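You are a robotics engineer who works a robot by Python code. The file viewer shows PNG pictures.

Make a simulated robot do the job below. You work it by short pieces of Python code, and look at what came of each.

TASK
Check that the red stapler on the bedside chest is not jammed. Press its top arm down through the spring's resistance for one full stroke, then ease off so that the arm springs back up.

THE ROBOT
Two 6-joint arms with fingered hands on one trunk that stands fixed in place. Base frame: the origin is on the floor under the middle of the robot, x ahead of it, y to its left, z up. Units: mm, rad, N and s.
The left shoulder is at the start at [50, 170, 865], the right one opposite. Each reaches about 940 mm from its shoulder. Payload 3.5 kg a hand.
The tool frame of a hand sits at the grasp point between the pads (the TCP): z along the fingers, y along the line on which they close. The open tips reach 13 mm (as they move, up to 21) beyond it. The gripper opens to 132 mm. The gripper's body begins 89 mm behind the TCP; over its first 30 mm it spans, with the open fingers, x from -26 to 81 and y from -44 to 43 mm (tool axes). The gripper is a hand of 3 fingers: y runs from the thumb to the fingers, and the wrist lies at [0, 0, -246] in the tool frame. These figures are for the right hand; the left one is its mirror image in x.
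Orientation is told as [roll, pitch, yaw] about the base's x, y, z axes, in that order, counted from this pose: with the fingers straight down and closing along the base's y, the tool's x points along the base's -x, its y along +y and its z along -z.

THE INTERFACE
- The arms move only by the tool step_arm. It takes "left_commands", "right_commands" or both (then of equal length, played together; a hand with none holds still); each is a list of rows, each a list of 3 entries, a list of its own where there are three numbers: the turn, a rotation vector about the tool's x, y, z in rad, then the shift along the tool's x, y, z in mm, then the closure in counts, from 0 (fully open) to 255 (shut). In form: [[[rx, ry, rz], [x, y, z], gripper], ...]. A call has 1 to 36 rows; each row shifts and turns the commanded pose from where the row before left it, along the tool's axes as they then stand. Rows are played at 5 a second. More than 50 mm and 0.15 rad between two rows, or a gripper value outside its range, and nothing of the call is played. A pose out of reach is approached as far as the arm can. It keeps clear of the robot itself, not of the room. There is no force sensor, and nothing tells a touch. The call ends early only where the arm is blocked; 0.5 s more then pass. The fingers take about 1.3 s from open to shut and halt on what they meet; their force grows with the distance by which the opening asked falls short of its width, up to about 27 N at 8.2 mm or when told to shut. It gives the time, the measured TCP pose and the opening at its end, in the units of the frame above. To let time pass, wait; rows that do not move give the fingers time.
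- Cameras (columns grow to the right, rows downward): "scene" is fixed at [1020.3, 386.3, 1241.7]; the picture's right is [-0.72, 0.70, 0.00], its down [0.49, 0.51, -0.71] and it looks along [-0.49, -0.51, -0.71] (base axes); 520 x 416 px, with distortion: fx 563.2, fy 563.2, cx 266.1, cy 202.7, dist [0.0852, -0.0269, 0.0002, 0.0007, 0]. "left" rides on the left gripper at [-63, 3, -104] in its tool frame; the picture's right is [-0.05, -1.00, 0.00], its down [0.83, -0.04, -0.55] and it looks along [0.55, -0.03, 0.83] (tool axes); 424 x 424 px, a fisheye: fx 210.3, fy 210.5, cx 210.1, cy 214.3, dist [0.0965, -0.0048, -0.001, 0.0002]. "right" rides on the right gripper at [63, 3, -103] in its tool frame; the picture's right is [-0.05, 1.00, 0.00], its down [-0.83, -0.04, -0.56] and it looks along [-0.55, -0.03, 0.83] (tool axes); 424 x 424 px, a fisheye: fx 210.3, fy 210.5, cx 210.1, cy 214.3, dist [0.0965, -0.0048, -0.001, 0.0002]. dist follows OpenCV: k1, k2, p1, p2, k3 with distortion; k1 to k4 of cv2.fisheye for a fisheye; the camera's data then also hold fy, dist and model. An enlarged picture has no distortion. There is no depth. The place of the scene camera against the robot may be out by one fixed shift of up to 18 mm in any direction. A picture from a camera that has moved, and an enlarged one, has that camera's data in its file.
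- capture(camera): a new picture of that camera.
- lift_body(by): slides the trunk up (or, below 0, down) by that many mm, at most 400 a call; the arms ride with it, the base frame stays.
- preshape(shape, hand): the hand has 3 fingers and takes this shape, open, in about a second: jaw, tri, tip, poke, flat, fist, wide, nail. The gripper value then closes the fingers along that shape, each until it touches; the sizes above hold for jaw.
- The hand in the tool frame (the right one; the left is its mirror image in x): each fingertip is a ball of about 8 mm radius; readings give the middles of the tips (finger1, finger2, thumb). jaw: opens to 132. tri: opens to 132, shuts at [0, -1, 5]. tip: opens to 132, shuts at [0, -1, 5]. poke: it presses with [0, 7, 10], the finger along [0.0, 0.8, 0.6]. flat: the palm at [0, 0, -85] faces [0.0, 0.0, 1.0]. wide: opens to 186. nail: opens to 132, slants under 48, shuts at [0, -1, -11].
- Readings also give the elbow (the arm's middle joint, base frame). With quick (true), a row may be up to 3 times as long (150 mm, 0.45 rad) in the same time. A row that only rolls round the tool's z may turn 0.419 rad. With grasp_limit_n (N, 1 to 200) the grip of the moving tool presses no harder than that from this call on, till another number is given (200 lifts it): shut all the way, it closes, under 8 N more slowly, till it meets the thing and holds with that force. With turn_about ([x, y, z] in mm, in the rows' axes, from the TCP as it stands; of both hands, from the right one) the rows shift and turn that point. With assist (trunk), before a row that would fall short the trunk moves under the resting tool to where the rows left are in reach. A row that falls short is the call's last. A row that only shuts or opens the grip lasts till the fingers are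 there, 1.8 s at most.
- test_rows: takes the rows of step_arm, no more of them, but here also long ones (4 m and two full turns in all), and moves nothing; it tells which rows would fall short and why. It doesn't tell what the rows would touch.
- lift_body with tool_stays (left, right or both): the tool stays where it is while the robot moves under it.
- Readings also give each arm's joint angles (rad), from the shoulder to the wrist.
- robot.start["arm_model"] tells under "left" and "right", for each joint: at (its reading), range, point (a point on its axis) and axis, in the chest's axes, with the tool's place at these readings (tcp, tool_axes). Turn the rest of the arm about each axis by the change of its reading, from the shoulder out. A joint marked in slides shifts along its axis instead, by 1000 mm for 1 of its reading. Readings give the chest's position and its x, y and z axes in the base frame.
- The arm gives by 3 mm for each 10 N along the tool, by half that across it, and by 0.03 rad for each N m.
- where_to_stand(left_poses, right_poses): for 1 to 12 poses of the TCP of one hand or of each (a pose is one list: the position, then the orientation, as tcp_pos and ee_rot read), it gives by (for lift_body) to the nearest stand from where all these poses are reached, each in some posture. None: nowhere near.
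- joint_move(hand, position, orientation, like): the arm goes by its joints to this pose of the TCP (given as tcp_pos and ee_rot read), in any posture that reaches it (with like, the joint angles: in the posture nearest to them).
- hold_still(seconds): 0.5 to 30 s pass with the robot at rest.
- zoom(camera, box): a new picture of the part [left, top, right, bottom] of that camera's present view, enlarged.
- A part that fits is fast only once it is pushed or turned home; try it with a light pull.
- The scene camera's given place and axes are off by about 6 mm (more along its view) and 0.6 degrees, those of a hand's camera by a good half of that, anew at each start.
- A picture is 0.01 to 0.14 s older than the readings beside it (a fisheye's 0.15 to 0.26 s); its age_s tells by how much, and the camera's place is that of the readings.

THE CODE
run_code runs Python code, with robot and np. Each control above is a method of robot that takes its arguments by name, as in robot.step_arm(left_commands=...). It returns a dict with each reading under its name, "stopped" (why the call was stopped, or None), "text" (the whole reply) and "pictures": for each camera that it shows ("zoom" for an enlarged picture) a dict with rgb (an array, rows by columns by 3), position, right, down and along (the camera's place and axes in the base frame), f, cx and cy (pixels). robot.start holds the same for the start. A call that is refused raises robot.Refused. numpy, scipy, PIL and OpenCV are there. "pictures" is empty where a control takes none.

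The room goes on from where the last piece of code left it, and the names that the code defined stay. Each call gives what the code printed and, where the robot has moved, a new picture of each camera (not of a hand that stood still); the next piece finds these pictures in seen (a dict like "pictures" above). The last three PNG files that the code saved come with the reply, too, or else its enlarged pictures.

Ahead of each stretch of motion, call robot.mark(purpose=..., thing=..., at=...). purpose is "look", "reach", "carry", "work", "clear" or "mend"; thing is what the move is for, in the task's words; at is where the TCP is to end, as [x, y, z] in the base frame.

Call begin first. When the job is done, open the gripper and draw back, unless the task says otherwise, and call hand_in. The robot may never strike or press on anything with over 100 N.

Request:
begin()

```text
The code runs in /workdir/runs/start0.
clock: 0.0
left_tcp_pos: [625.7, 241.6, 805.8]
left_ee_rot: [-0.002, 0.002, -0.001]
left_gripper_width: 131.7
left_shape: jaw
left_fingertips: [[-12.0, 73.8, 4.4], [12.2, 73.9, 5.0], [0.3, -75.0, 3.9]]
left_joint angles: [0.124, 1.885, 0.0, 0.188, 0.0, -1.885, 1.447]
left_elbow: [529.7, 225.9, 1023.9]
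right_tcp_pos: [618.1, -257.1, 791.1]
right_ee_rot: [0.001, 0.0, 0.002]
right_gripper_width: 132.0
right_shape: jaw
right_fingertips: [[11.2, 72.8, 5.1], [-11.9, 73.8, 5.4], [-0.8, -74.5, 4.4]]
right_joint angles: [0.154, 1.864, 0.0, 0.18, 0.0, -1.864, -1.724]
right_elbow: [528.0, -241.4, 1008.4]
trunk travel left (down, up): [-350.0, 360.0]
chest position: [1.4, -0.4, 864.3]
chest axes: [[1.0, -0.0002, -0.0011], [0.0002, 1.0, 0.0], [0.0011, 0.0, 1.0]]
at 0 s; pictures: scene, right, left
```

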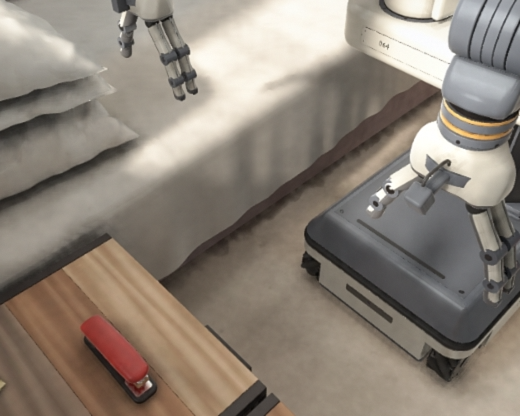

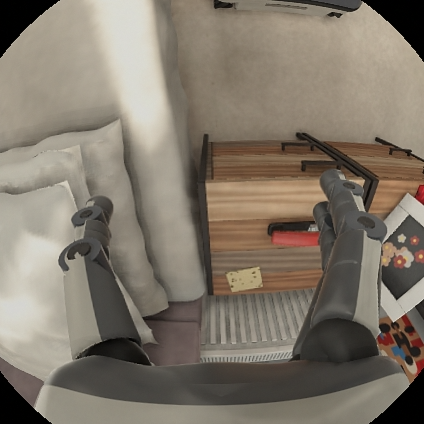

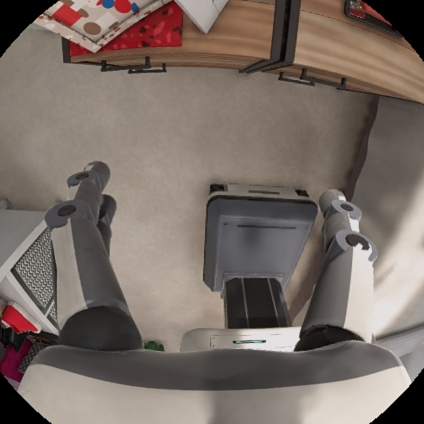

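```python
from PIL import Image
import json
print(robot.start.keys())
for k,p in robot.start['pictures'].items():
    print(k,{a:(np.round(b,4).tolist() if a not in('rgb','model') else (b.shape if a=='rgb' else b)) for a,b in p.items()})
print(robot.start['arm_model'])
z1=robot.zoom(camera='scene',box=[60,295,180,415])
z2=robot.zoom(camera='right',box=[250,190,350,290])
for z in (z1,z2):
    print({a:(b if a!='rgb' else b.shape) for a,b in z['pictures']['zoom'].items()})
```

```text
dict_keys(['stopped', 'text', 'clock', 'left_tcp_pos', 'left_ee_rot', 'left_gripper_width', 'left_shape', 'left_fingertips', 'left_joint angles', 'left_elbow', 'right_tcp_pos', 'right_ee_rot', 'right_gripper_width', 'right_shape', 'right_fingertips', 'right_joint angles', 'right_elbow', 'trunk travel left (down, up)', 'chest position', 'chest axes', 'pictures', 'arm_model'])
scene {'position': [1020.3, 386.3, 1241.7], 'right': [-0.7168, 0.6973, 0.0], 'down': [0.4925, 0.5063, -0.7079], 'along': [-0.4936, -0.5074, -0.7063], 'f': 563.2, 'cx': 266.1, 'cy': 202.7, 'fy': 563.2, 'dist': [0.0852, -0.0269, 0.0002, 0.0007, 0.0], 'model': 'radial', 'age_s': 0.03, 'rgb': (416, 520, 3)}
right {'position': [555.3, -254.8, 894.6], 'right': [0.0545, 0.9985, -0.0008], 'down': [0.8309, -0.0449, 0.5545], 'along': [0.5537, -0.0308, -0.8322], 'f': 210.3, 'cx': 210.1, 'cy': 214.3, 'fy': 210.5, 'dist': [0.0965, -0.0048, -0.001, 0.0002], 'model': 'fisheye', 'age_s': 0.182, 'rgb': (424, 424, 3)}
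left {'position': [688.9, 246.0, 908.6], 'right': [0.0516, -0.9987, -0.0004], 'down': [-0.8299, -0.0431, 0.5562], 'along': [-0.5554, -0.0283, -0.831], 'f': 210.3, 'cx': 210.1, 'cy': 214.3, 'fy': 210.5, 'dist': [0.0965, -0.0048, -0.001, 0.0002], 'model': 'fisheye', 'age_s': 0.193, 'rgb': (424, 424, 3)}
{'left': {'at': [0.12305, 1.88496, 0.0, 0.18884, 0.0, -1.88496, 1.4474], 'range': [[-1.8675, 1.8675], [0.66323, 2.40855], [0.0, 0.0], [0.0, 0.27925], [-2.86234, 2.86234], [-2.00713, 2.00713], [-3.00197, 3.00197]], 'point': [[49.2, 170.0, -129.2], [49.1, 170.0, 0.8], [332.1, 205.1, 93.8], [529.2, 229.4, 158.6], [529.2, 229.4, 158.6], [623.5, 241.1, 189.6], [623.6, 241.1, 124.6]], 'axis': [[-0.0011, 0.0, 1.0], [0.1228, -0.9924, 0.0002], [0.0, 0.0, 0.0], [0.9435, 0.1168, 0.3101], [-0.9435, -0.1168, -0.3101], [0.1228, -0.9924, 0.0001], [-0.0011, 0.0, 1.0]], 'slides': [False, False, False, True, False, False, False], 'tcp': [623.8, 241.1, -56.8], 'tool_axes': [[-1.0, 0.0002, -0.0011], [0.0002, 1.0, 0.0], [0.0011, 0.0, -1.0]]}, 'right': {'at': [0.15376, 1.86471, 0.0, 0.18012, 0.0, -1.86471, -1.72421], 'range': [[-1.8675, 1.8675], [0.66323, 2.40855], [0.0, 0.0], [0.0, 0.27925], [-2.86234, 2.86234], [-2.00713, 2.00713], [-3.00197, 3.00197]], 'point': [[49.2, -170.0, -129.2], [49.1, -170.0, 0.8], [332.7, -213.9, 88.0], [521.9, -243.3, 146.2], [521.9, -243.3, 146.2], [616.4, -257.9, 175.2], [616.5, -257.9, 110.2]], 'axis': [[0.0011, 0.0, -1.0], [-0.1531, -0.9882, -0.0001], [0.0, 0.0, 0.0], [0.9455, -0.1465, 0.2907], [0.9455, -0.1465, 0.2907], [-0.1531, -0.9882, -0.0001], [0.001, -0.0001, -1.0]], 'slides': [False, False, False, True, False, False, False], 'tcp': [616.7, -257.9, -71.1], 'tool_axes': [[-1.0, 0.0003, -0.001], [0.0003, 1.0, -0.0001], [0.001, -0.0001, -1.0]]}}
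{'position': array([1020.3,  386.3, 1241.7]), 'right': array([-0.7168,  0.6973,  0.    ]), 'down': array([ 0.4925,  0.5063, -0.7079]), 'along': array([-0.4936, -0.5074, -0.7063]), 'f': 1984.9, 'cx': 768.7, 'cy': -321.4, 'age_s': 0.03, 'rgb': (417, 520, 3)}
{'position': array([ 555.3, -254.8,  894.6]), 'right': array([ 5.450e-02,  9.985e-01, -8.000e-04]), 'down': array([ 0.8309, -0.0449,  0.5545]), 'along': array([ 0.5537, -0.0308, -0.8322]), 'f': 730.3, 'cx': -140.6, 'cy': 106.6, 'age_s': 0.182, 'rgb': (424, 424, 3)}
at 0 s; pictures: 002_zoom.png, 003_zoom.png
```

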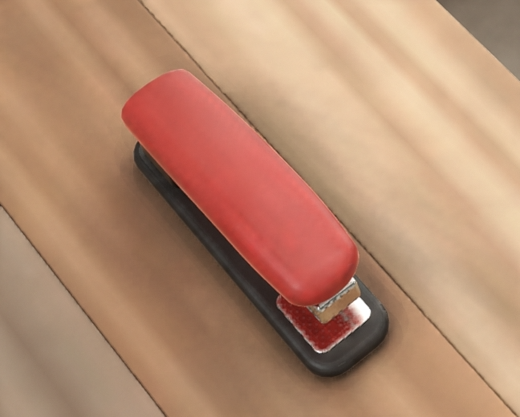

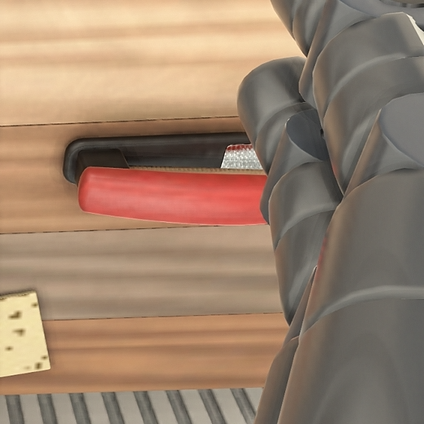

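```python
import cv2
def save(p,name,s=2):
    im=Image.fromarray(p['rgb']); im=im.resize((im.width*s,im.height*s),Image.LANCZOS); im.save(name)
zs=z1['pictures']['zoom']; zr=z2['pictures']['zoom']
z3=robot.zoom(camera='right',box=[190,120,400,330]); zr2=z3['pictures']['zoom']
save(zs,'a.png');save(zr,'b.png');save(zr2,'c.png')
```

```text
at 0 s; pictures: a.png, b.png, c.png
```

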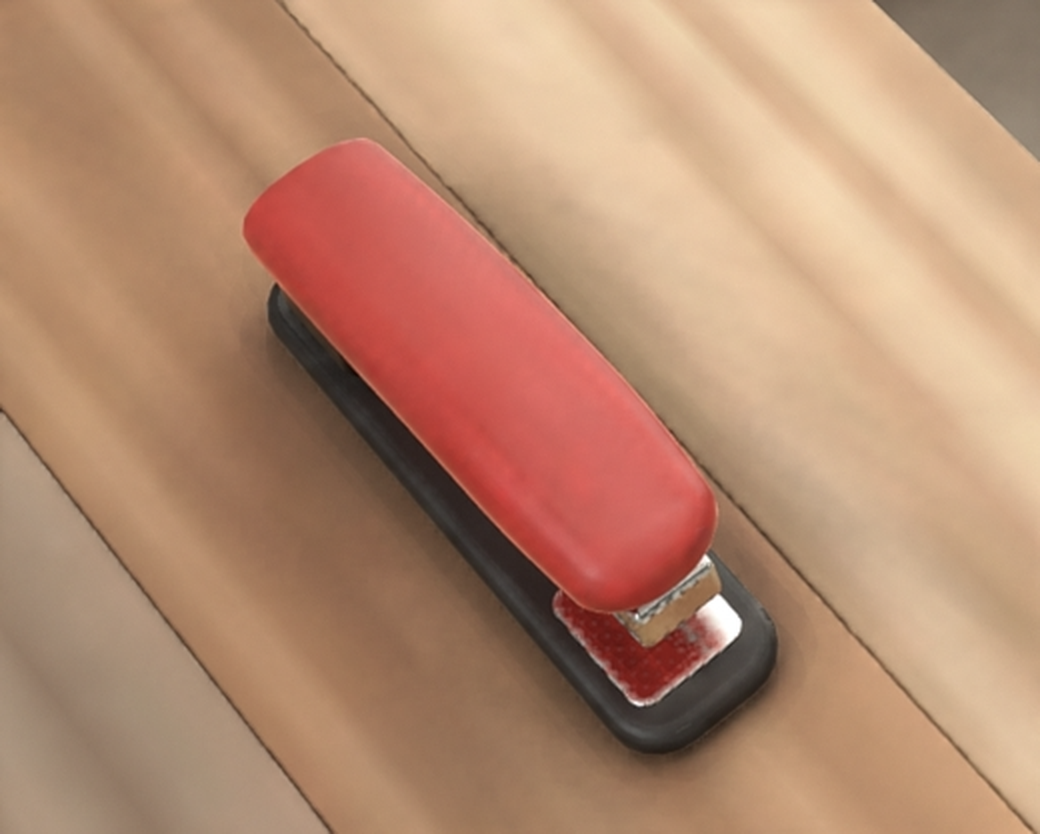

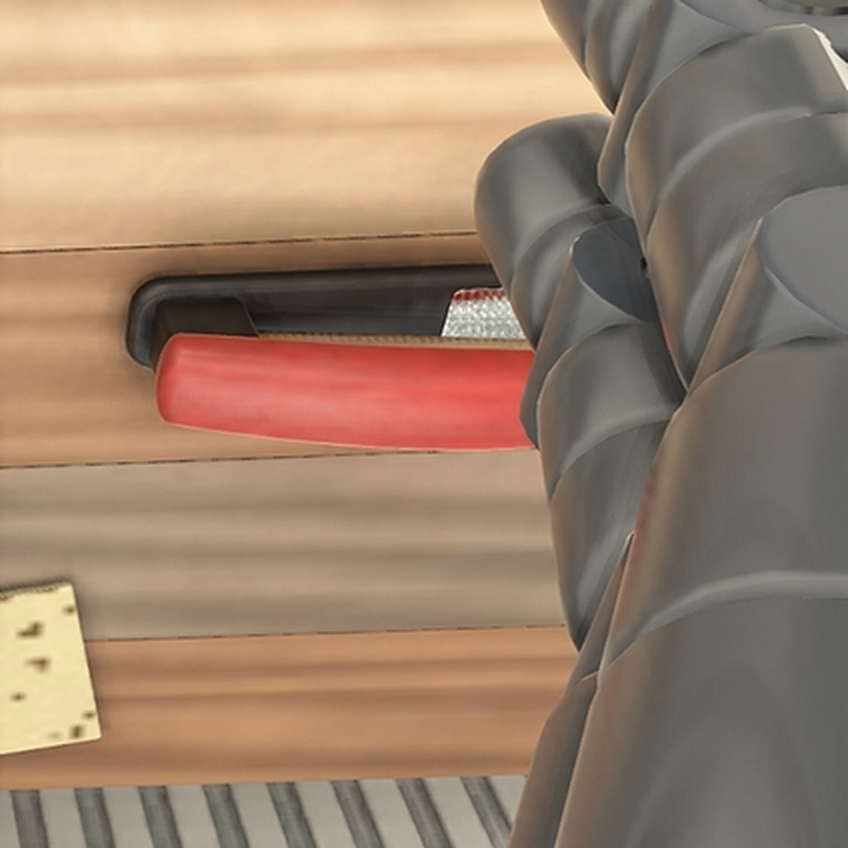

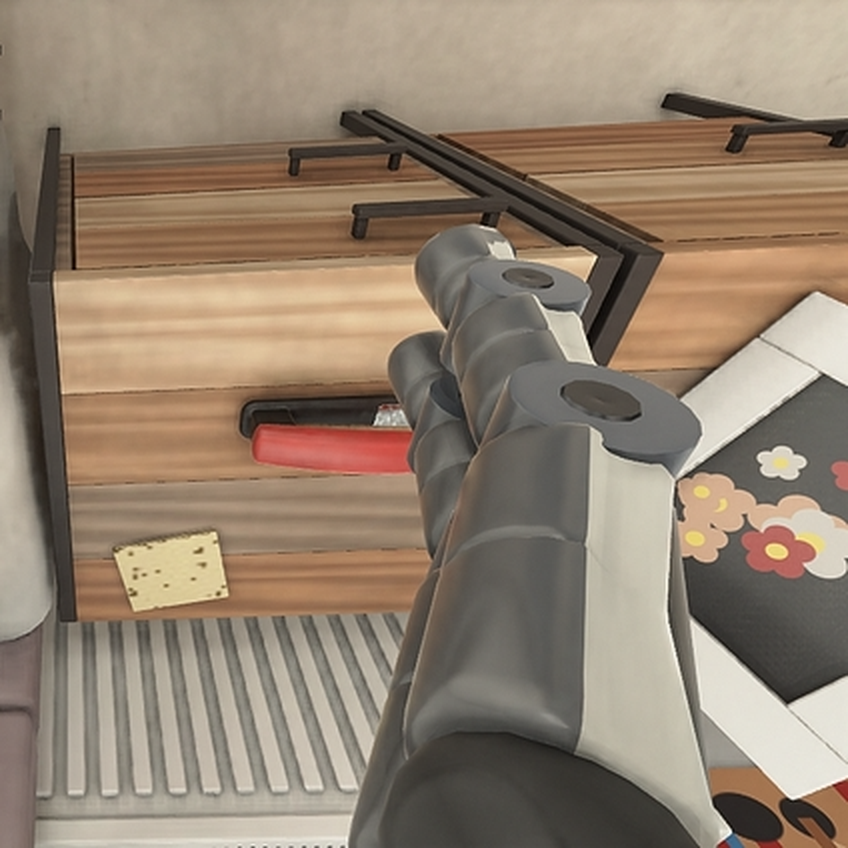

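```python
def ray(p,u,v):
    if p.get('model')=='fisheye':
        K=np.array([[p['f'],0,p['cx']],[0,p['fy'],p['cy']],[0,0,1]])
        x,y=cv2.fisheye.undistortPoints(np.array([[[u,v]]],float),K,np.array(p['dist'],float))[0,0]
    elif p.get('model')=='radial':
        K=np.array([[p['f'],0,p['cx']],[0,p['fy'],p['cy']],[0,0,1]])
        x,y=cv2.undistortPoints(np.array([[[u,v]]],float),K,np.array(p['dist'],float))[0,0]
    else:
        x=(u-p['cx'])/p['f'];y=(v-p['cy'])/p['f']
    d=np.array(p['along'])+x*np.array(p['right'])+y*np.array(p['down'])
    return np.array(p['position'],float),d/np.linalg.norm(d)
def tri(*rs):
    A=np.zeros((3,3));b=np.zeros(3)
    for o,d in rs:
        M=np.eye(3)-np.outer(d,d);A+=M;b+=M@o
    X=np.linalg.solve(A,b)
    return np.round(X,1),[round(float(np.linalg.norm(np.cross(X-o,d))),1) for o,d in rs]
def atz(r,z):
    o,d=r;return np.round(o+d*(z-o[2])/d[2],1)
def r2(p,u,v,s=2): return ray(p,(u+.5)/s-.5,(v+.5)/s-.5)
S0=robot.start['pictures']['scene'];R0=robot.start['pictures']['right']
print('red rear corner near(-x)',tri(r2(zs,368,140),r2(zr,175,338)))
print('red rear corner far(+x)',tri(r2(zs,245,222),r2(zr,165,420)))
print('chest corner',tri(ray(S0,108,234),r2(zr2,32,272)))
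print('chest corner wood',tri(ray(S0,112,238),r2(zr2,54,272)))
print('chest corner wood +y',tri(ray(S0,258,379),r2(zr2,598,250)))
print('plank line/edge',tri(ray(S0,63,269),r2(zr2,62,395)))
for z in (540,560,580,600,620):
    print(z,'anvil',[atz(r2(zs,*q),z) for q in((553,598),(640,708),(744,628))],atz(r2(zr,455,290),z))
```

```text
red rear corner near(-x) (array([ 860.6, -127.7,  526.6]), [4.9, 4.9])
red rear corner far(+x) (array([ 891.7, -127.2,  529.5]), [3.5, 3.5])
chest corner (array([ 745.8, -294. ,  482.7]), [6.1, 6.1])
chest corner wood (array([ 746.3, -278.5,  484.8]), [6.8, 6.8])
chest corner wood +y (array([746.9,  97.5, 490.9]), [6.4, 6.4])
plank line/edge (array([ 847.2, -275.9,  490. ]), [2.2, 2.2])
540 anvil [array([897.8,  -8.8, 540. ]), array([898.8,  21.1, 540. ]), array([875.4,  21.6, 540. ])] [830.9 -47.5 540. ]
560 anvil [array([901.3,   2.5, 560. ]), array([902.3,  31.5, 560. ]), array([879.5,  32. , 560. ])] [815.3 -59.2 560. ]
580 anvil [array([904.8,  13.7, 580. ]), array([905.8,  41.9, 580. ]), array([883.6,  42.4, 580. ])] [799.8 -70.9 580. ]
600 anvil [array([908.3,  25. , 600. ]), array([909.2,  52.3, 600. ]), array([887.8,  52.8, 600. ])] [784.3 -82.6 600. ]
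620 anvil [array([911.8,  36.3, 620. ]), array([912.7,  62.7, 620. ]), array([891.9,  63.2, 620. ])] [768.7 -94.3 620. ]
at 0 s; pictures: none, as the robot has not moved
```

```python
from scipy.spatial.transform import Rotation as Rot
from PIL import ImageDraw
RB=np.diag([-1.,1,-1])
def Rof(rpy): return Rot.from_euler('xyz',rpy).as_matrix()@RB
def proj(p,X):
    X=np.atleast_2d(X)-np.array(p['position'])
    c=np.stack([X@np.array(p['right']),X@np.array(p['down']),X@np.array(p['along'])],1)
    if p.get('model')=='fisheye':
        K=np.array([[p['f'],0,p['cx']],[0,p['fy'],p['cy']],[0,0,1]])
        return cv2.fisheye.projectPoints(c[None],np.zeros(3),np.zeros(3),K,np.array(p['dist'],float))[0][0]
    if p.get('model')=='radial':
        K=np.array([[p['f'],0,p['cx']],[0,p['fy'],p['cy']],[0,0,1]])
        return cv2.projectPoints(c,np.zeros(3),np.zeros(3),K,np.array(p['dist'],float))[0][:,0]
    return np.stack([p['cx']+p['f']*c[:,0]/c[:,2],p['cy']+p['f']*c[:,1]/c[:,2]],1)
def tips(r,h='right'):
    return np.array(r[h+'_tcp_pos'])+np.array(r[h+'_fingertips'])@Rof(r[h+'_ee_rot']).T
def over(p,pts,name,s=2,rad=None,col=(0,255,0)):
    im=Image.fromarray(p['rgb']); im=im.resize((im.width*s,im.height*s),Image.LANCZOS); d=ImageDraw.Draw(im)
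    for X,(u,v) in zip(np.atleast_2d(pts),proj(p,pts)):
        u=(u+.5)*s-.5;v=(v+.5)*s-.5
        r=3 if rad is None else rad*p['f']*s/((X-p['position'])@np.array(p['along']))
        d.ellipse([u-r,v-r,u+r,v+r],outline=col)
    im.save(name)
st=robot.start
za=robot.zoom(camera='scene',box=[100,0,225,110])['pictures']['zoom']
zb=robot.zoom(camera='scene',box=[350,170,520,320])['pictures']['zoom']
over(za,tips(st),'a.png',rad=8); over(zb,tips(st,'left'),'b.png',rad=8)
zc=robot.zoom(camera='right',box=[50,140,380,300])['pictures']['zoom']
over(zc,tips(st),'c.png',rad=8)
print(tips(st),tips(st,'left'))
```

```text
[[ 606.75441237 -184.317482    786.07280254]
 [ 629.85236557 -183.27098453  785.77380269]
 [ 619.04898943 -331.59381376  786.62550221]] [[637.76466587 315.37902463 801.22841801]
 [613.56362477 315.50202553 800.67662038]
 [625.31749314 166.59269501 802.0506152 ]]
at 0 s; pictures: a.png, b.png, c.png
```

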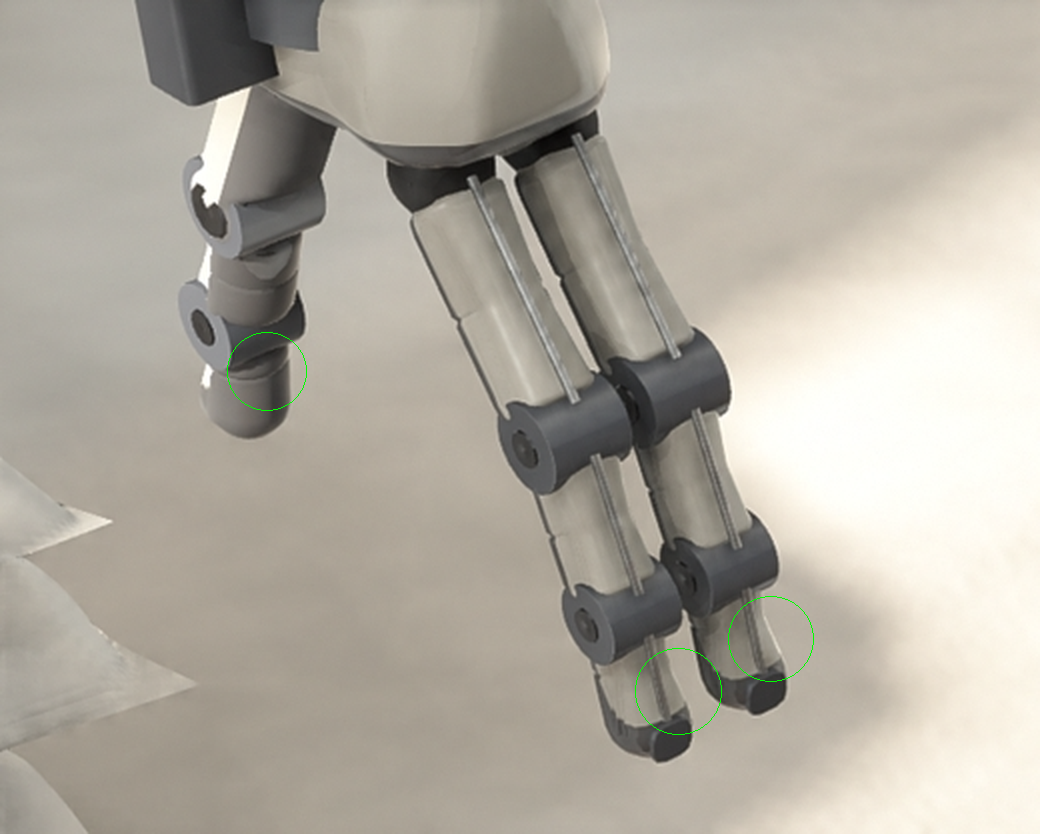

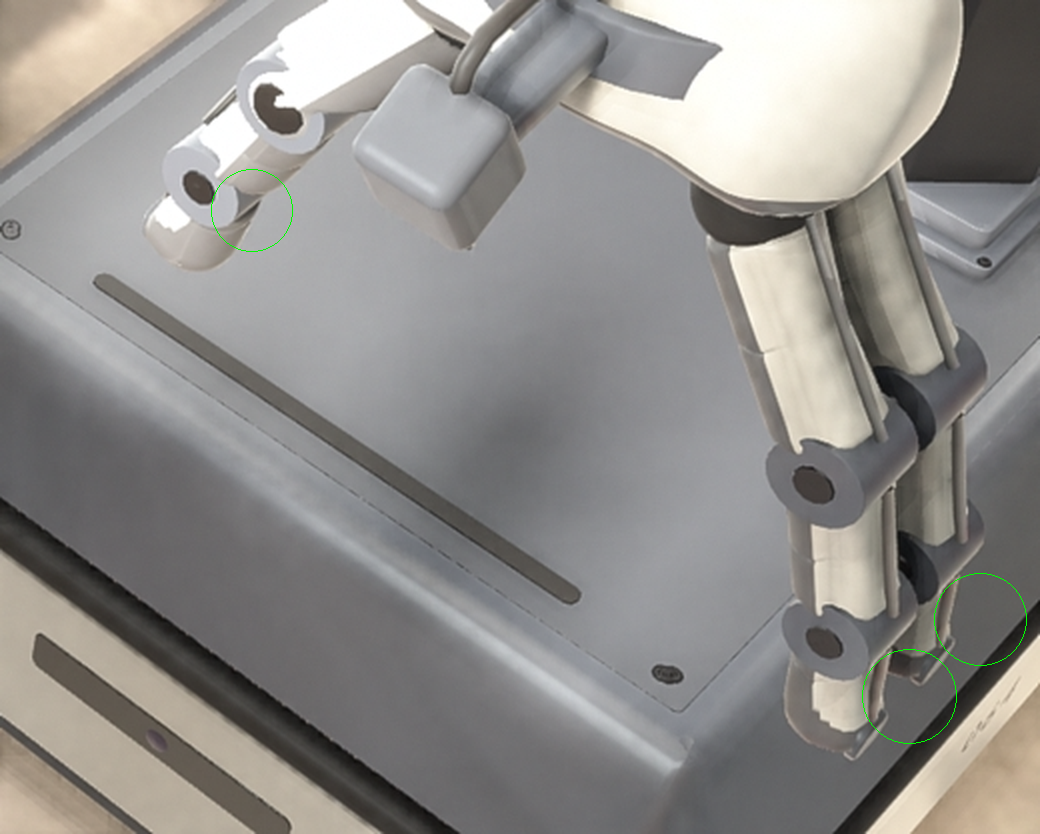

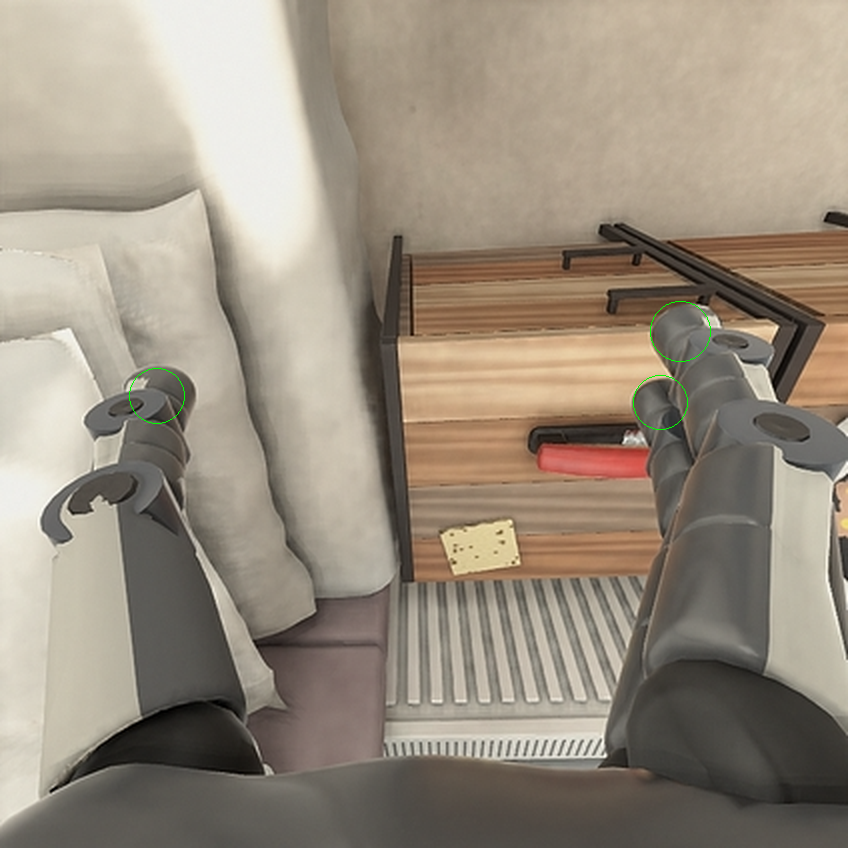

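```python
from scipy.optimize import least_squares
TR=tips(st);TL=tips(st,'left')
known=[(za,(246,396),TR[2]),(za,(645,715),TR[1]),(za,(738,668),TR[0]),(zb,(190,228),TL[2]),(zb,(828,708),TL[0]),(zb,(898,635),TL[1])]
pairs=[(r2(zs,368,140),r2(zr,175,338)),(r2(zs,245,222),r2(zr,165,420)),(ray(S0,108,234),r2(zr2,32,272)),(ray(S0,112,238),r2(zr2,54,272)),(ray(S0,258,379),r2(zr2,598,250)),(ray(S0,63,269),r2(zr2,62,395))]
def fixr(r,x): return r[0]+x[:3],Rot.from_rotvec(x[3:6]).apply(r[1])
def res(x):
    o=[]
    for p,q,X in known:
        a,d=fixr(r2(p,*q),x); o+=list(np.cross(X-a,d)/1.5)
    for a,b in pairs:
        a=fixr(a,x);n=np.cross(a[1],b[1]);n/=np.linalg.norm(n);o.append((a[0]-b[0])@n/4)
    return np.r_[o,x[:3]/11,x[3:6]/0.007]
sol=least_squares(res,np.zeros(6));xs=sol.x;print(xs.round(4),res(xs).round(1))
for a,b in pairs: print(tri(fixr(a,xs),b))
for z in (485,490,495,500,505):
    print(z,'anvil',[atz(fixr(r2(zs,*q),xs),z) for q in((553,598),(640,708),(744,628))],atz(r2(zr,455,290),z))
for z in (535,545,555,565):
    print(z,'front top',[atz(fixr(r2(zs,*q),xs),z) for q in((590,575),(700,500),(645,540))],'right cam edges',atz(r2(zr,520,351),z),atz(r2(zr,520,449),z))
def rpy_of(R): return Rot.from_matrix(R@RB.T).as_euler('xyz')
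for t in (35,40,45):
    print(t,robot.where_to_stand(right_poses=[[872,-35,530,0,-np.radians(t),0.15],[872,-35,600,0,-np.radians(t),0.15]])['text'])
```

```text
[1.1153e+00 9.9752e+00 8.6105e+00 3.8000e-03 8.9000e-03 2.9000e-03] [ 0.3  0.2 -0.5  0.1  0.2 -0.2  0.4 -0.1 -0.3 -0.3 -0.2  0.4  0.   0.2
 -0.   0.1  0.  -0.1  0.5 -0.2  1.2  1.5  0.3 -0.6  0.1  0.9  0.8  0.5
  1.3  0.4]
(array([ 857.3, -125.3,  525.9]), [0.9, 0.9])
(array([ 888.6, -124.7,  528.6]), [0.4, 0.4])
(array([ 741.8, -291.3,  484.8]), [2.4, 2.4])
(array([ 742.3, -275.9,  486.7]), [3.0, 3.0])
(array([743. , 102.3, 489.4]), [0.7, 0.7])
(array([ 843.5, -273.4,  490.6]), [1.3, 1.3])
485 anvil [array([882.3, -31.9, 485. ]), array([8.833e+02, 7.000e-01, 4.850e+02]), array([857.7,   1. , 485. ])] [873.6 -15.4 485. ]
490 anvil [array([883.2, -29.1, 490. ]), array([884.2,   3.3, 490. ]), array([858.8,   3.6, 490. ])] [869.7 -18.3 490. ]
495 anvil [array([884.1, -26.3, 495. ]), array([885.1,   5.8, 495. ]), array([859.8,   6.2, 495. ])] [865.9 -21.2 495. ]
500 anvil [array([885.1, -23.5, 500. ]), array([886. ,   8.4, 500. ]), array([860.9,   8.8, 500. ])] [862.  -24.1 500. ]
505 anvil [array([886. , -20.7, 505. ]), array([886.9,  11. , 505. ]), array([862. ,  11.3, 505. ])] [858.1 -27.  505. ]
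535 front top [array([883.5,  -3. , 535. ]), array([858.5,  -1.4, 535. ]), array([871.4,  -1.8, 535. ])] right cam edges [860.2 -18.7 535. ] [902.4  -8.4 535. ]
545 front top [array([885.4,   2.6, 545. ]), array([860.8,   4.1, 545. ]), array([873.5,   3.8, 545. ])] right cam edges [851.7 -25.3 545. ] [892.7 -15.2 545. ]
555 front top [array([887.3,   8.2, 555. ]), array([863.1,   9.7, 555. ]), array([875.6,   9.4, 555. ])] right cam edges [843.2 -31.9 555. ] [883.1 -22.1 555. ]
565 front top [array([889.3,  13.8, 565. ]), array([865.4,  15.3, 565. ]), array([877.7,  14.9, 565. ])] right cam edges [834.7 -38.4 565. ] [873.4 -28.9 565. ]
35 by: None
40 by: None
45 by: None
at 0 s; pictures: scene
```

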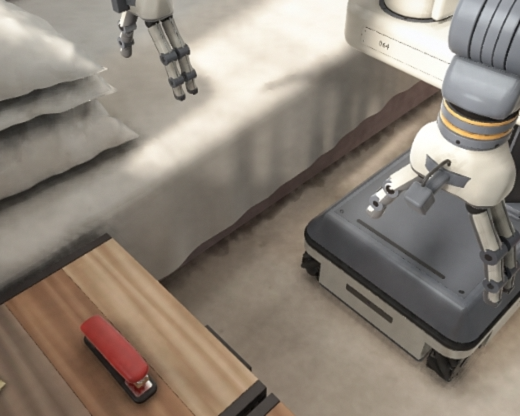

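```python
def pose(r,h='right'): return np.array(r[h+'_tcp_pos'],float),Rof(r[h+'_ee_rot'])
def row(p0,R0,p1,R1,g=0): return [Rot.from_matrix(R0.T@R1).as_rotvec().tolist(),(R0.T@(p1-p0)).tolist(),g]
p0,Rs=pose(st)
for t in (40,45,50,55,60,70):
    R1=Rof([0,-np.radians(t),0.17])
    print(t,robot.where_to_stand(right_poses=[[872,-15,530,0,-np.radians(t),0.17]])['text'])
    print(robot.test_rows(right_commands=[row(p0,Rs,np.array([872,-15,530.]),R1)])['text'])
```

```text
40 by: None
every row is in reach
right fingertips at the last pose, as now bent (base frame): [[854.0, 55.0, 520.0], [872.0, 58.0, 535.0], [887.0, -90.0, 528.0]]
45 by: None
every row is in reach
right fingertips at the last pose, as now bent (base frame): [[855.0, 55.0, 519.0], [871.0, 58.0, 536.0], [887.0, -90.0, 528.0]]
50 by: -100.0
every row is in reach
right fingertips at the last pose, as now bent (base frame): [[856.0, 56.0, 519.0], [871.0, 58.0, 537.0], [888.0, -90.0, 529.0]]
55 by: -200.0
every row is in reach
right fingertips at the last pose, as now bent (base frame): [[857.0, 56.0, 518.0], [870.0, 58.0, 538.0], [888.0, -90.0, 529.0]]
60 by: -200.0
every row is in reach
right fingertips at the last pose, as now bent (base frame): [[858.0, 56.0, 518.0], [870.0, 58.0, 539.0], [888.0, -90.0, 529.0]]
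70 by: -200.0
right hand would fall short: row 1 (row 1: the arm can't take that pose from this posture; short by 17.0 mm and 0.052 rad; another posture of the arm reaches the last pose; with assist the robot looks for a place from which the rows are in reach)
right fingertips at the last pose, as now bent (base frame): [[860.0, 56.0, 518.0], [868.0, 58.0, 541.0], [888.0, -90.0, 530.0]]
at 0 s; pictures: scene
```

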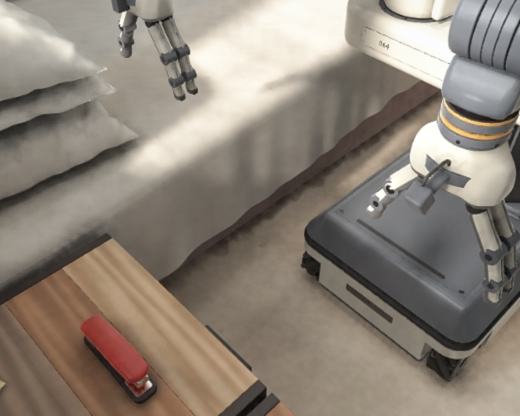

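```python
robot.mark(purpose='reach',thing='top arm of the red stapler',at=[868,-15,600])
r=robot.preshape(shape='poke',hand='right');print(r['text'])
```

```text
clock: 1.6
left_tcp_pos: [625.4, 241.6, 805.6]
left_ee_rot: [-0.002, 0.002, -0.001]
left_gripper_width: 131.7
left_shape: jaw
left_fingertips: [[-12.0, 73.8, 4.4], [12.2, 73.9, 5.0], [0.3, -75.0, 3.9]]
left_joint angles: [0.122, 1.885, 0.0, 0.188, 0.0, -1.885, 1.447]
left_elbow: [529.7, 225.9, 1023.9]
right_tcp_pos: [618.5, -257.1, 791.2]
right_ee_rot: [0.001, 0.0, 0.002]
right_gripper_width: 0.1
right_shape: poke
right_fingertips: [[12.1, 16.8, -18.2], [-12.3, 17.7, -17.9], [-0.7, 26.6, -14.0]]
right_joint angles: [0.154, 1.864, 0.0, 0.18, 0.0, -1.866, -1.724]
right_elbow: [528.0, -241.4, 1008.4]
trunk travel left (down, up): [-350.0, 360.0]
chest position: [1.4, -0.4, 864.2]
chest axes: [[1.0, 0.0, -0.0011], [0.0, 1.0, 0.0], [0.0011, 0.0, 1.0]]
at 2 s; pictures: scene, right
```

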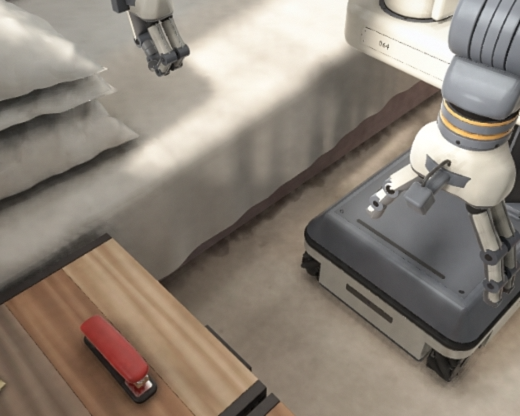

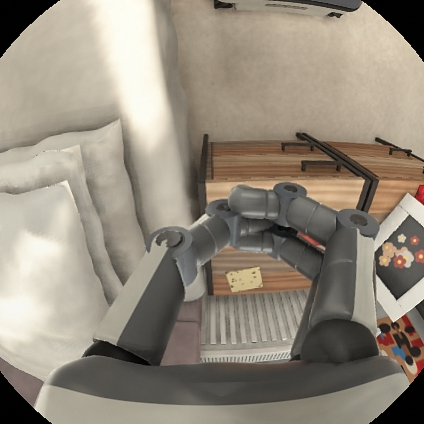

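```python
zc=robot.zoom(camera='right',box=[130,130,390,330]); print(zc['text']); zc=zc['pictures']['zoom']
over(zc,tips(r),'c.png',rad=8)
za=robot.zoom(camera='scene',box=[105,0,215,90])['pictures']['zoom']
def fixp(p):
    q=dict(p);q['position']=np.array(p['position'])+xs[:3]
    for k in('right','down','along'): q[k]=Rot.from_rotvec(xs[3:6]).apply(p[k])
    return q
over(fixp(za),tips(r),'a.png',rad=8)
```

```text
1.28 times; it has an f, cx and cy of its own
at 2 s; pictures: c.png, a.png
```

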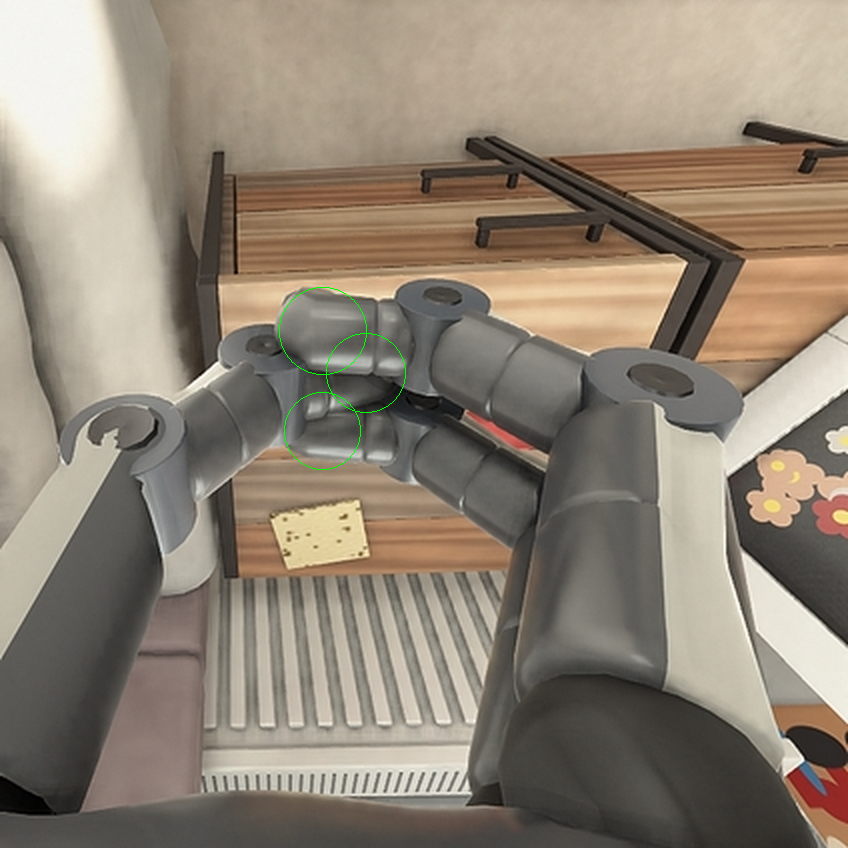

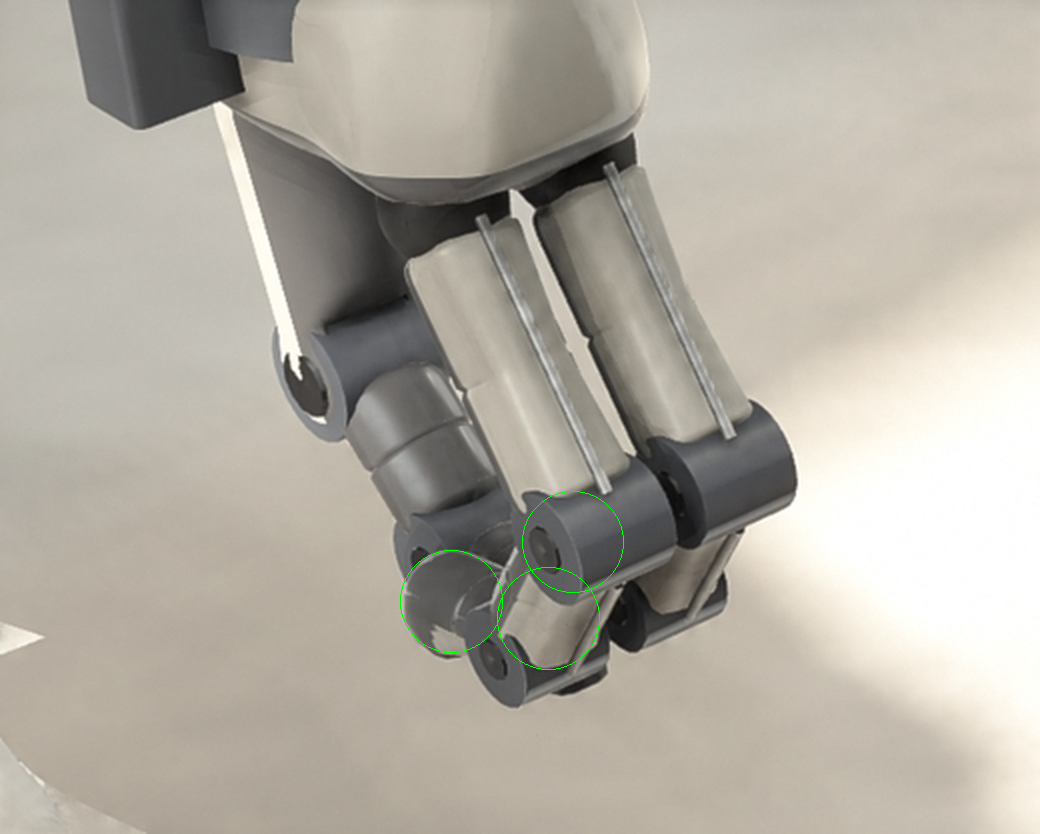

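```python
from scipy.spatial.transform import Slerp
def path(p0,R0,p1,R1,n,g0=0,g1=None,ease=True):
    g1=g0 if g1 is None else g1
    sl=Slerp([0,1],Rot.from_matrix([R0,R1]));rows=[];pp,RR=p0,R0
    for i in range(1,n+1):
        u=i/n;s=(1-np.cos(np.pi*u))/2 if ease else u
        p=p0+(p1-p0)*s;R=sl(min(s,1)).as_matrix()
        rows.append(row(pp,RR,p,R,int(round(g0+(g1-g0)*u))));pp,RR=p,R
    return rows
p0,Rs=pose(r)
Rp=Rof([0,-np.radians(45),0]); ph=np.array([868,-18,600.])
rows=path(p0,Rs,ph,Rp,14)
t=robot.test_rows(right_commands=rows+path(ph,Rp,np.array([872,-18,500.]),Rp,4))['text'];print(t)
if t.startswith('every row'):
    robot.mark(purpose='reach',thing='top arm of the red stapler',at=ph.tolist())
    r=robot.step_arm(right_commands=rows);print(r['text']);print(tips(r))
```

```text
every row is in reach
right fingertips at the last pose, as now bent (base frame): [[851.0, -3.0, 505.0], [868.0, -3.0, 522.0], [862.0, 7.0, 511.0]]
clock: 5.6
left_tcp_pos: [625.4, 241.9, 805.7]
left_ee_rot: [-0.002, 0.002, -0.001]
left_gripper_width: 131.7
left_shape: jaw
left_fingertips: [[-12.0, 73.8, 4.4], [12.2, 73.9, 5.0], [0.3, -75.0, 3.9]]
left_joint angles: [0.122, 1.885, 0.0, 0.188, 0.0, -1.887, 1.447]
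left_elbow: [529.7, 225.9, 1023.9]
right_tcp_pos: [868.1, -20.0, 601.5]
right_ee_rot: [0.002, -0.785, -0.005]
right_gripper_width: 0.1
right_shape: poke
right_fingertips: [[12.3, 17.9, -19.7], [-11.2, 17.2, -20.1], [0.0, 27.1, -17.2]]
right_joint angles: [-0.229, 1.438, 0.0, 0.246, -0.258, -0.682, -1.201]
right_elbow: [594.8, -42.9, 786.8]
right joints allow a turn about the tool's z of: [4.189, -1.745]
trunk travel left (down, up): [-350.0, 360.0]
chest position: [1.5, -0.2, 864.3]
chest axes: [[1.0, 0.0, -0.0012], [0.0, 1.0, -0.0003], [0.0012, 0.0003, 1.0]]
[[845.53897733  -2.02640646 606.76689579]
 [861.87715345  -2.80890538 623.65925194]
 [856.03980091   7.12618564 613.70539431]]
at 6 s; pictures: scene, right
```

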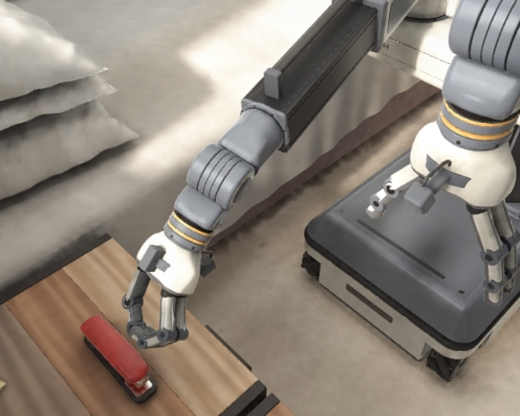

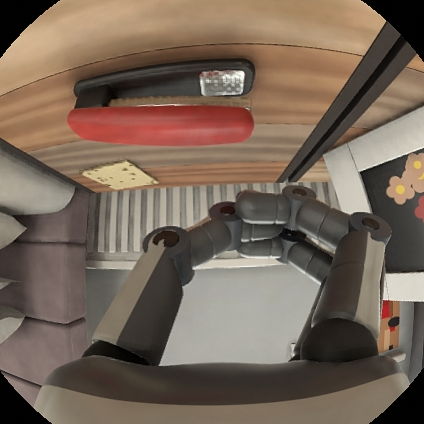

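```python
h1=robot.zoom(camera='right',box=[55,10,275,200])['pictures']['zoom']
h2=robot.zoom(camera='right',box=[175,50,275,150])['pictures']['zoom']
s1=robot.zoom(camera='scene',box=[70,280,220,410])['pictures']['zoom']
save(h1,'a.png');save(h2,'b.png');over(fixp(s1),tips(r),'c.png',rad=8)
rh=r
print(h1['position'],h1['along'])
```

```text
[750.7 -16.1 630.6] [ 0.9801 -0.0318 -0.1964]
at 6 s; pictures: a.png, b.png, c.png
```

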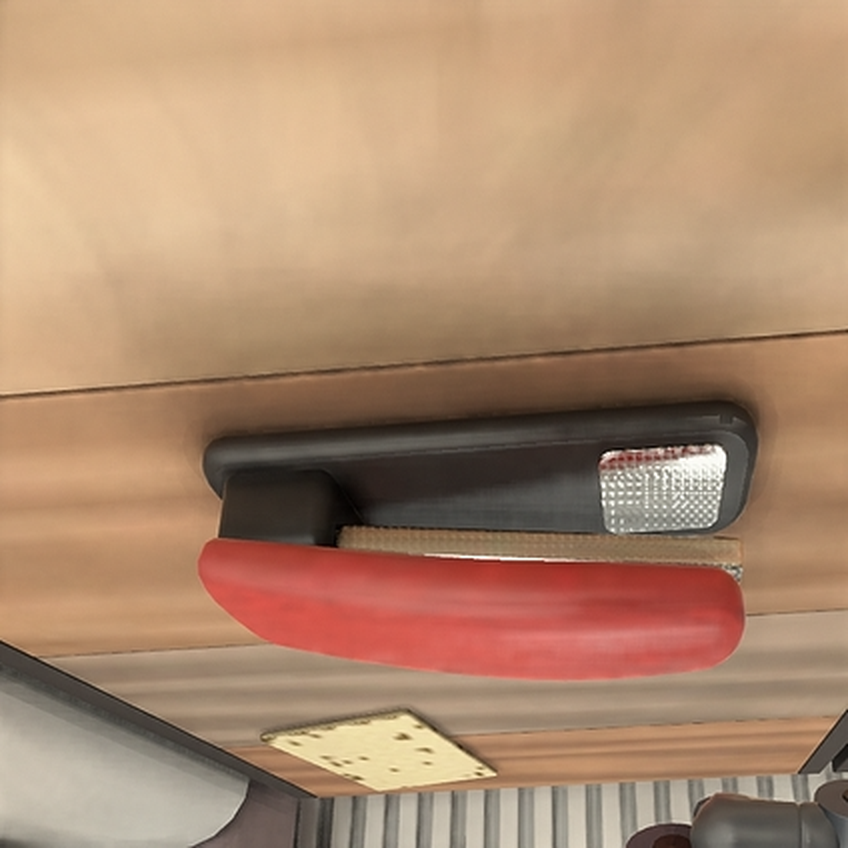

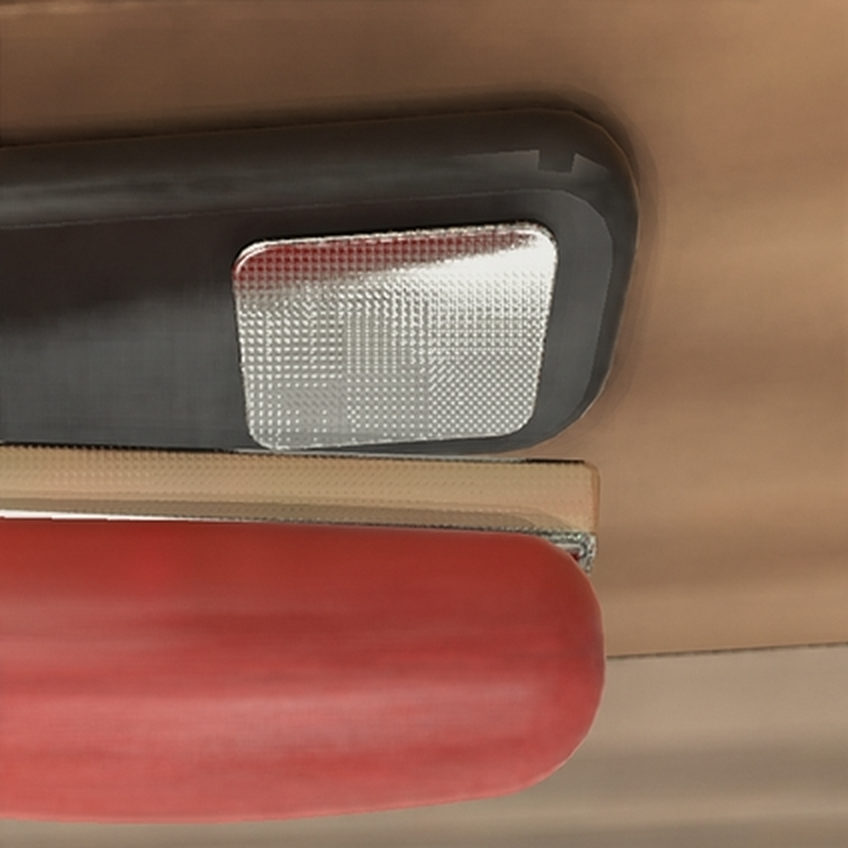

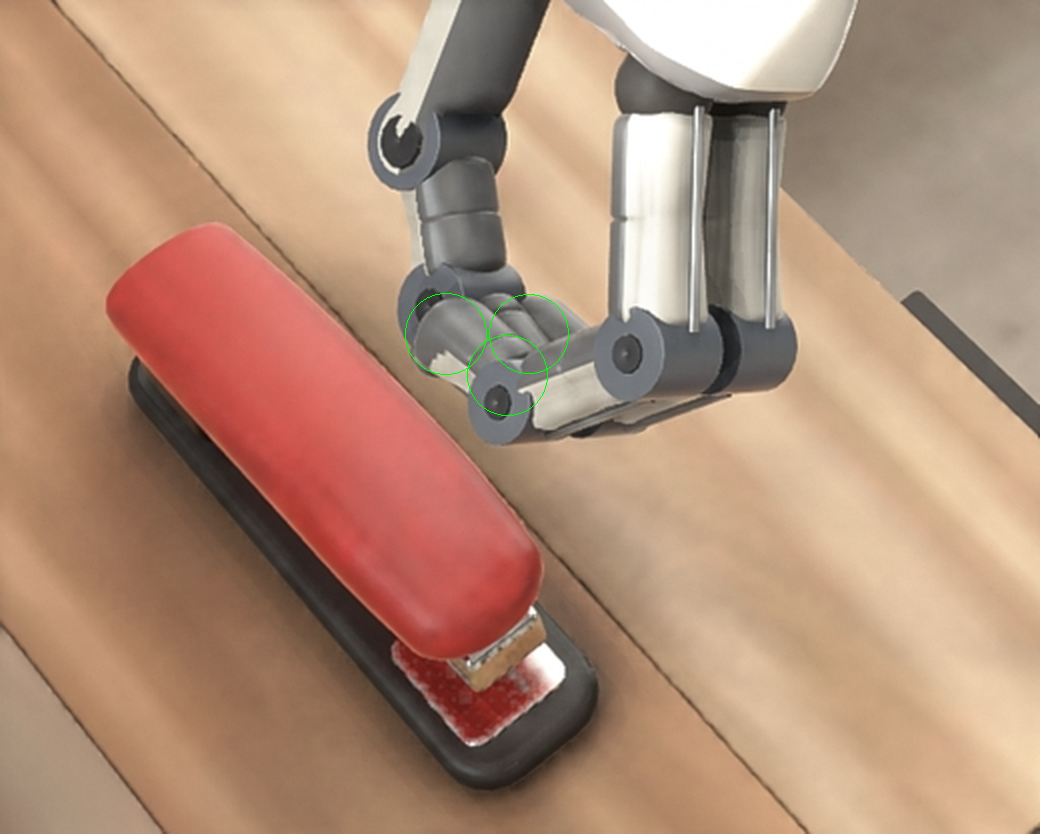

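```python
zsf=fixp(zs); s1f=fixp(s1)
print('anvil -x,+y',tri(r2(zsf,746,627),r2(h2,557,222)),'hand+hand n/a')
print('anvil +x,+y',tri(r2(zsf,640,711),r2(h2,535,433)))
print('anvil +x,-y',tri(r2(zsf,549,597),r2(h2,254,452)))
print('anvil -x,-y (two hand views)',tri(r2(zr,453,289),r2(h2,231,243)))
print('mag bottom front -x',tri(r2(zsf,722,592),r2(h2,598,462)))
print('mag top front -x',tri(r2(zsf,709,556),r2(h2,598,533)))
print('red rear near corner',tri(r2(zsf,368,140),r2(h1,210,541)),tri(r2(zr,175,338),r2(h1,210,541)))
print('cheese',tri(r2(zr2,113,547),r2(h1,261,737)),tri(r2(zr2,216,531),r2(h1,412,709)))
# top silhouette from hand cam
def atx(r_,x):
    o,d=r_;return np.round(o+d*(x-o[0])/d[0],1)
for q in ((400,664),(500,676),(580,679),(650,675),(700,668),(744,620)):
    print(q,[atx(r2(h1,*q),x) for x in (872,880,886)])
for q in ((400,551),(500,559),(580,563),(650,566),(715,568)):
    print('near edge',q,[atx(r2(h1,*q),x) for x in (855,858)])
# hand geometry
pT,RT=pose(rh)
def tool_at_x(r_,x,pT=pT,RT=RT):
    o=RT.T@(r_[0]-pT);d=RT.T@r_[1];return np.round(o+d*(x-o[0])/d[0],1)
print('f2 dist',tool_at_x(r2(s1f,497,402),-22),'f2 mid',tool_at_x(r2(s1f,627,353),-22),'th mid',tool_at_x(r2(s1f,402,145),-11),'th dist',tool_at_x(r2(s1f,430,302),-10))
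h3=robot.zoom(camera='right',box=[200,160,400,290])['pictures']['zoom'];over(h3,tips(rh),'a.png',rad=8)
```

```text
anvil -x,+y (array([861.6,   9.9, 503.5]), [0.8, 0.8]) hand+hand n/a
anvil +x,+y (array([887.3,  10.6, 504.2]), [0.5, 0.5])
anvil +x,-y (array([886.6, -22.3, 504.8]), [0.7, 0.7])
anvil -x,-y (two hand views) (array([864.1, -23.6, 499. ]), [1.5, 1.5])
mag bottom front -x (array([865.8,  12.8, 527.5]), [0.9, 0.9])
mag top front -x (array([864.8,  11. , 537.1]), [0.1, 0.1])
red rear near corner (array([ 858.9, -122. ,  526.7]), [2.9, 2.9]) (array([ 861.6, -122.8,  521.2]), [1.1, 1.1])
cheese (array([1026.6, -235.1,  493.6]), [2.6, 2.6]) (array([1010.1, -138.6,  491.5]), [1.2, 1.2])
(400, 664) [array([872. , -76.7, 553.4]), array([880. , -80.7, 548.3]), array([886. , -83.7, 544.5])]
(500, 676) [array([872. , -50.7, 558.4]), array([880. , -53. , 553.7]), array([886. , -54.7, 550.1])]
(580, 679) [array([872. , -30.3, 560.5]), array([880. , -31.3, 555.9]), array([886. , -32. , 552.4])]
(650, 675) [array([872. , -12.7, 560.5]), array([880. , -12.5, 555.9]), array([886. , -12.3, 552.4])]
(700, 668) [array([ 8.720e+02, -1.000e-01,  5.594e+02]), array([880. ,   0.9, 554.7]), array([886. ,   1.7, 551.1])]
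(744, 620) [array([872. ,  11.9, 546.7]), array([880. ,  13.7, 541.2]), array([886. ,  15.1, 537. ])]
near edge (400, 551) [array([855. , -69.5, 535.3]), array([858. , -71.1, 532.6])]
near edge (500, 559) [array([855. , -46.1, 539.2]), array([858. , -47. , 536.5])]
near edge (580, 563) [array([855. , -27.7, 541.6]), array([858. , -28.1, 539. ])]
near edge (650, 566) [array([855. , -11.9, 543.5]), array([858. , -11.8, 541. ])]
near edge (715, 568) [array([855. ,   2.6, 545. ]), array([858. ,   3.1, 542.6])]
f2 dist [-22.   43.4 -24.8] f2 mid [-22.   63.  -51.6] th mid [-11.  -16.3 -41.2] th dist [-10.    8.9 -21.5]
at 6 s; pictures: a.png
```

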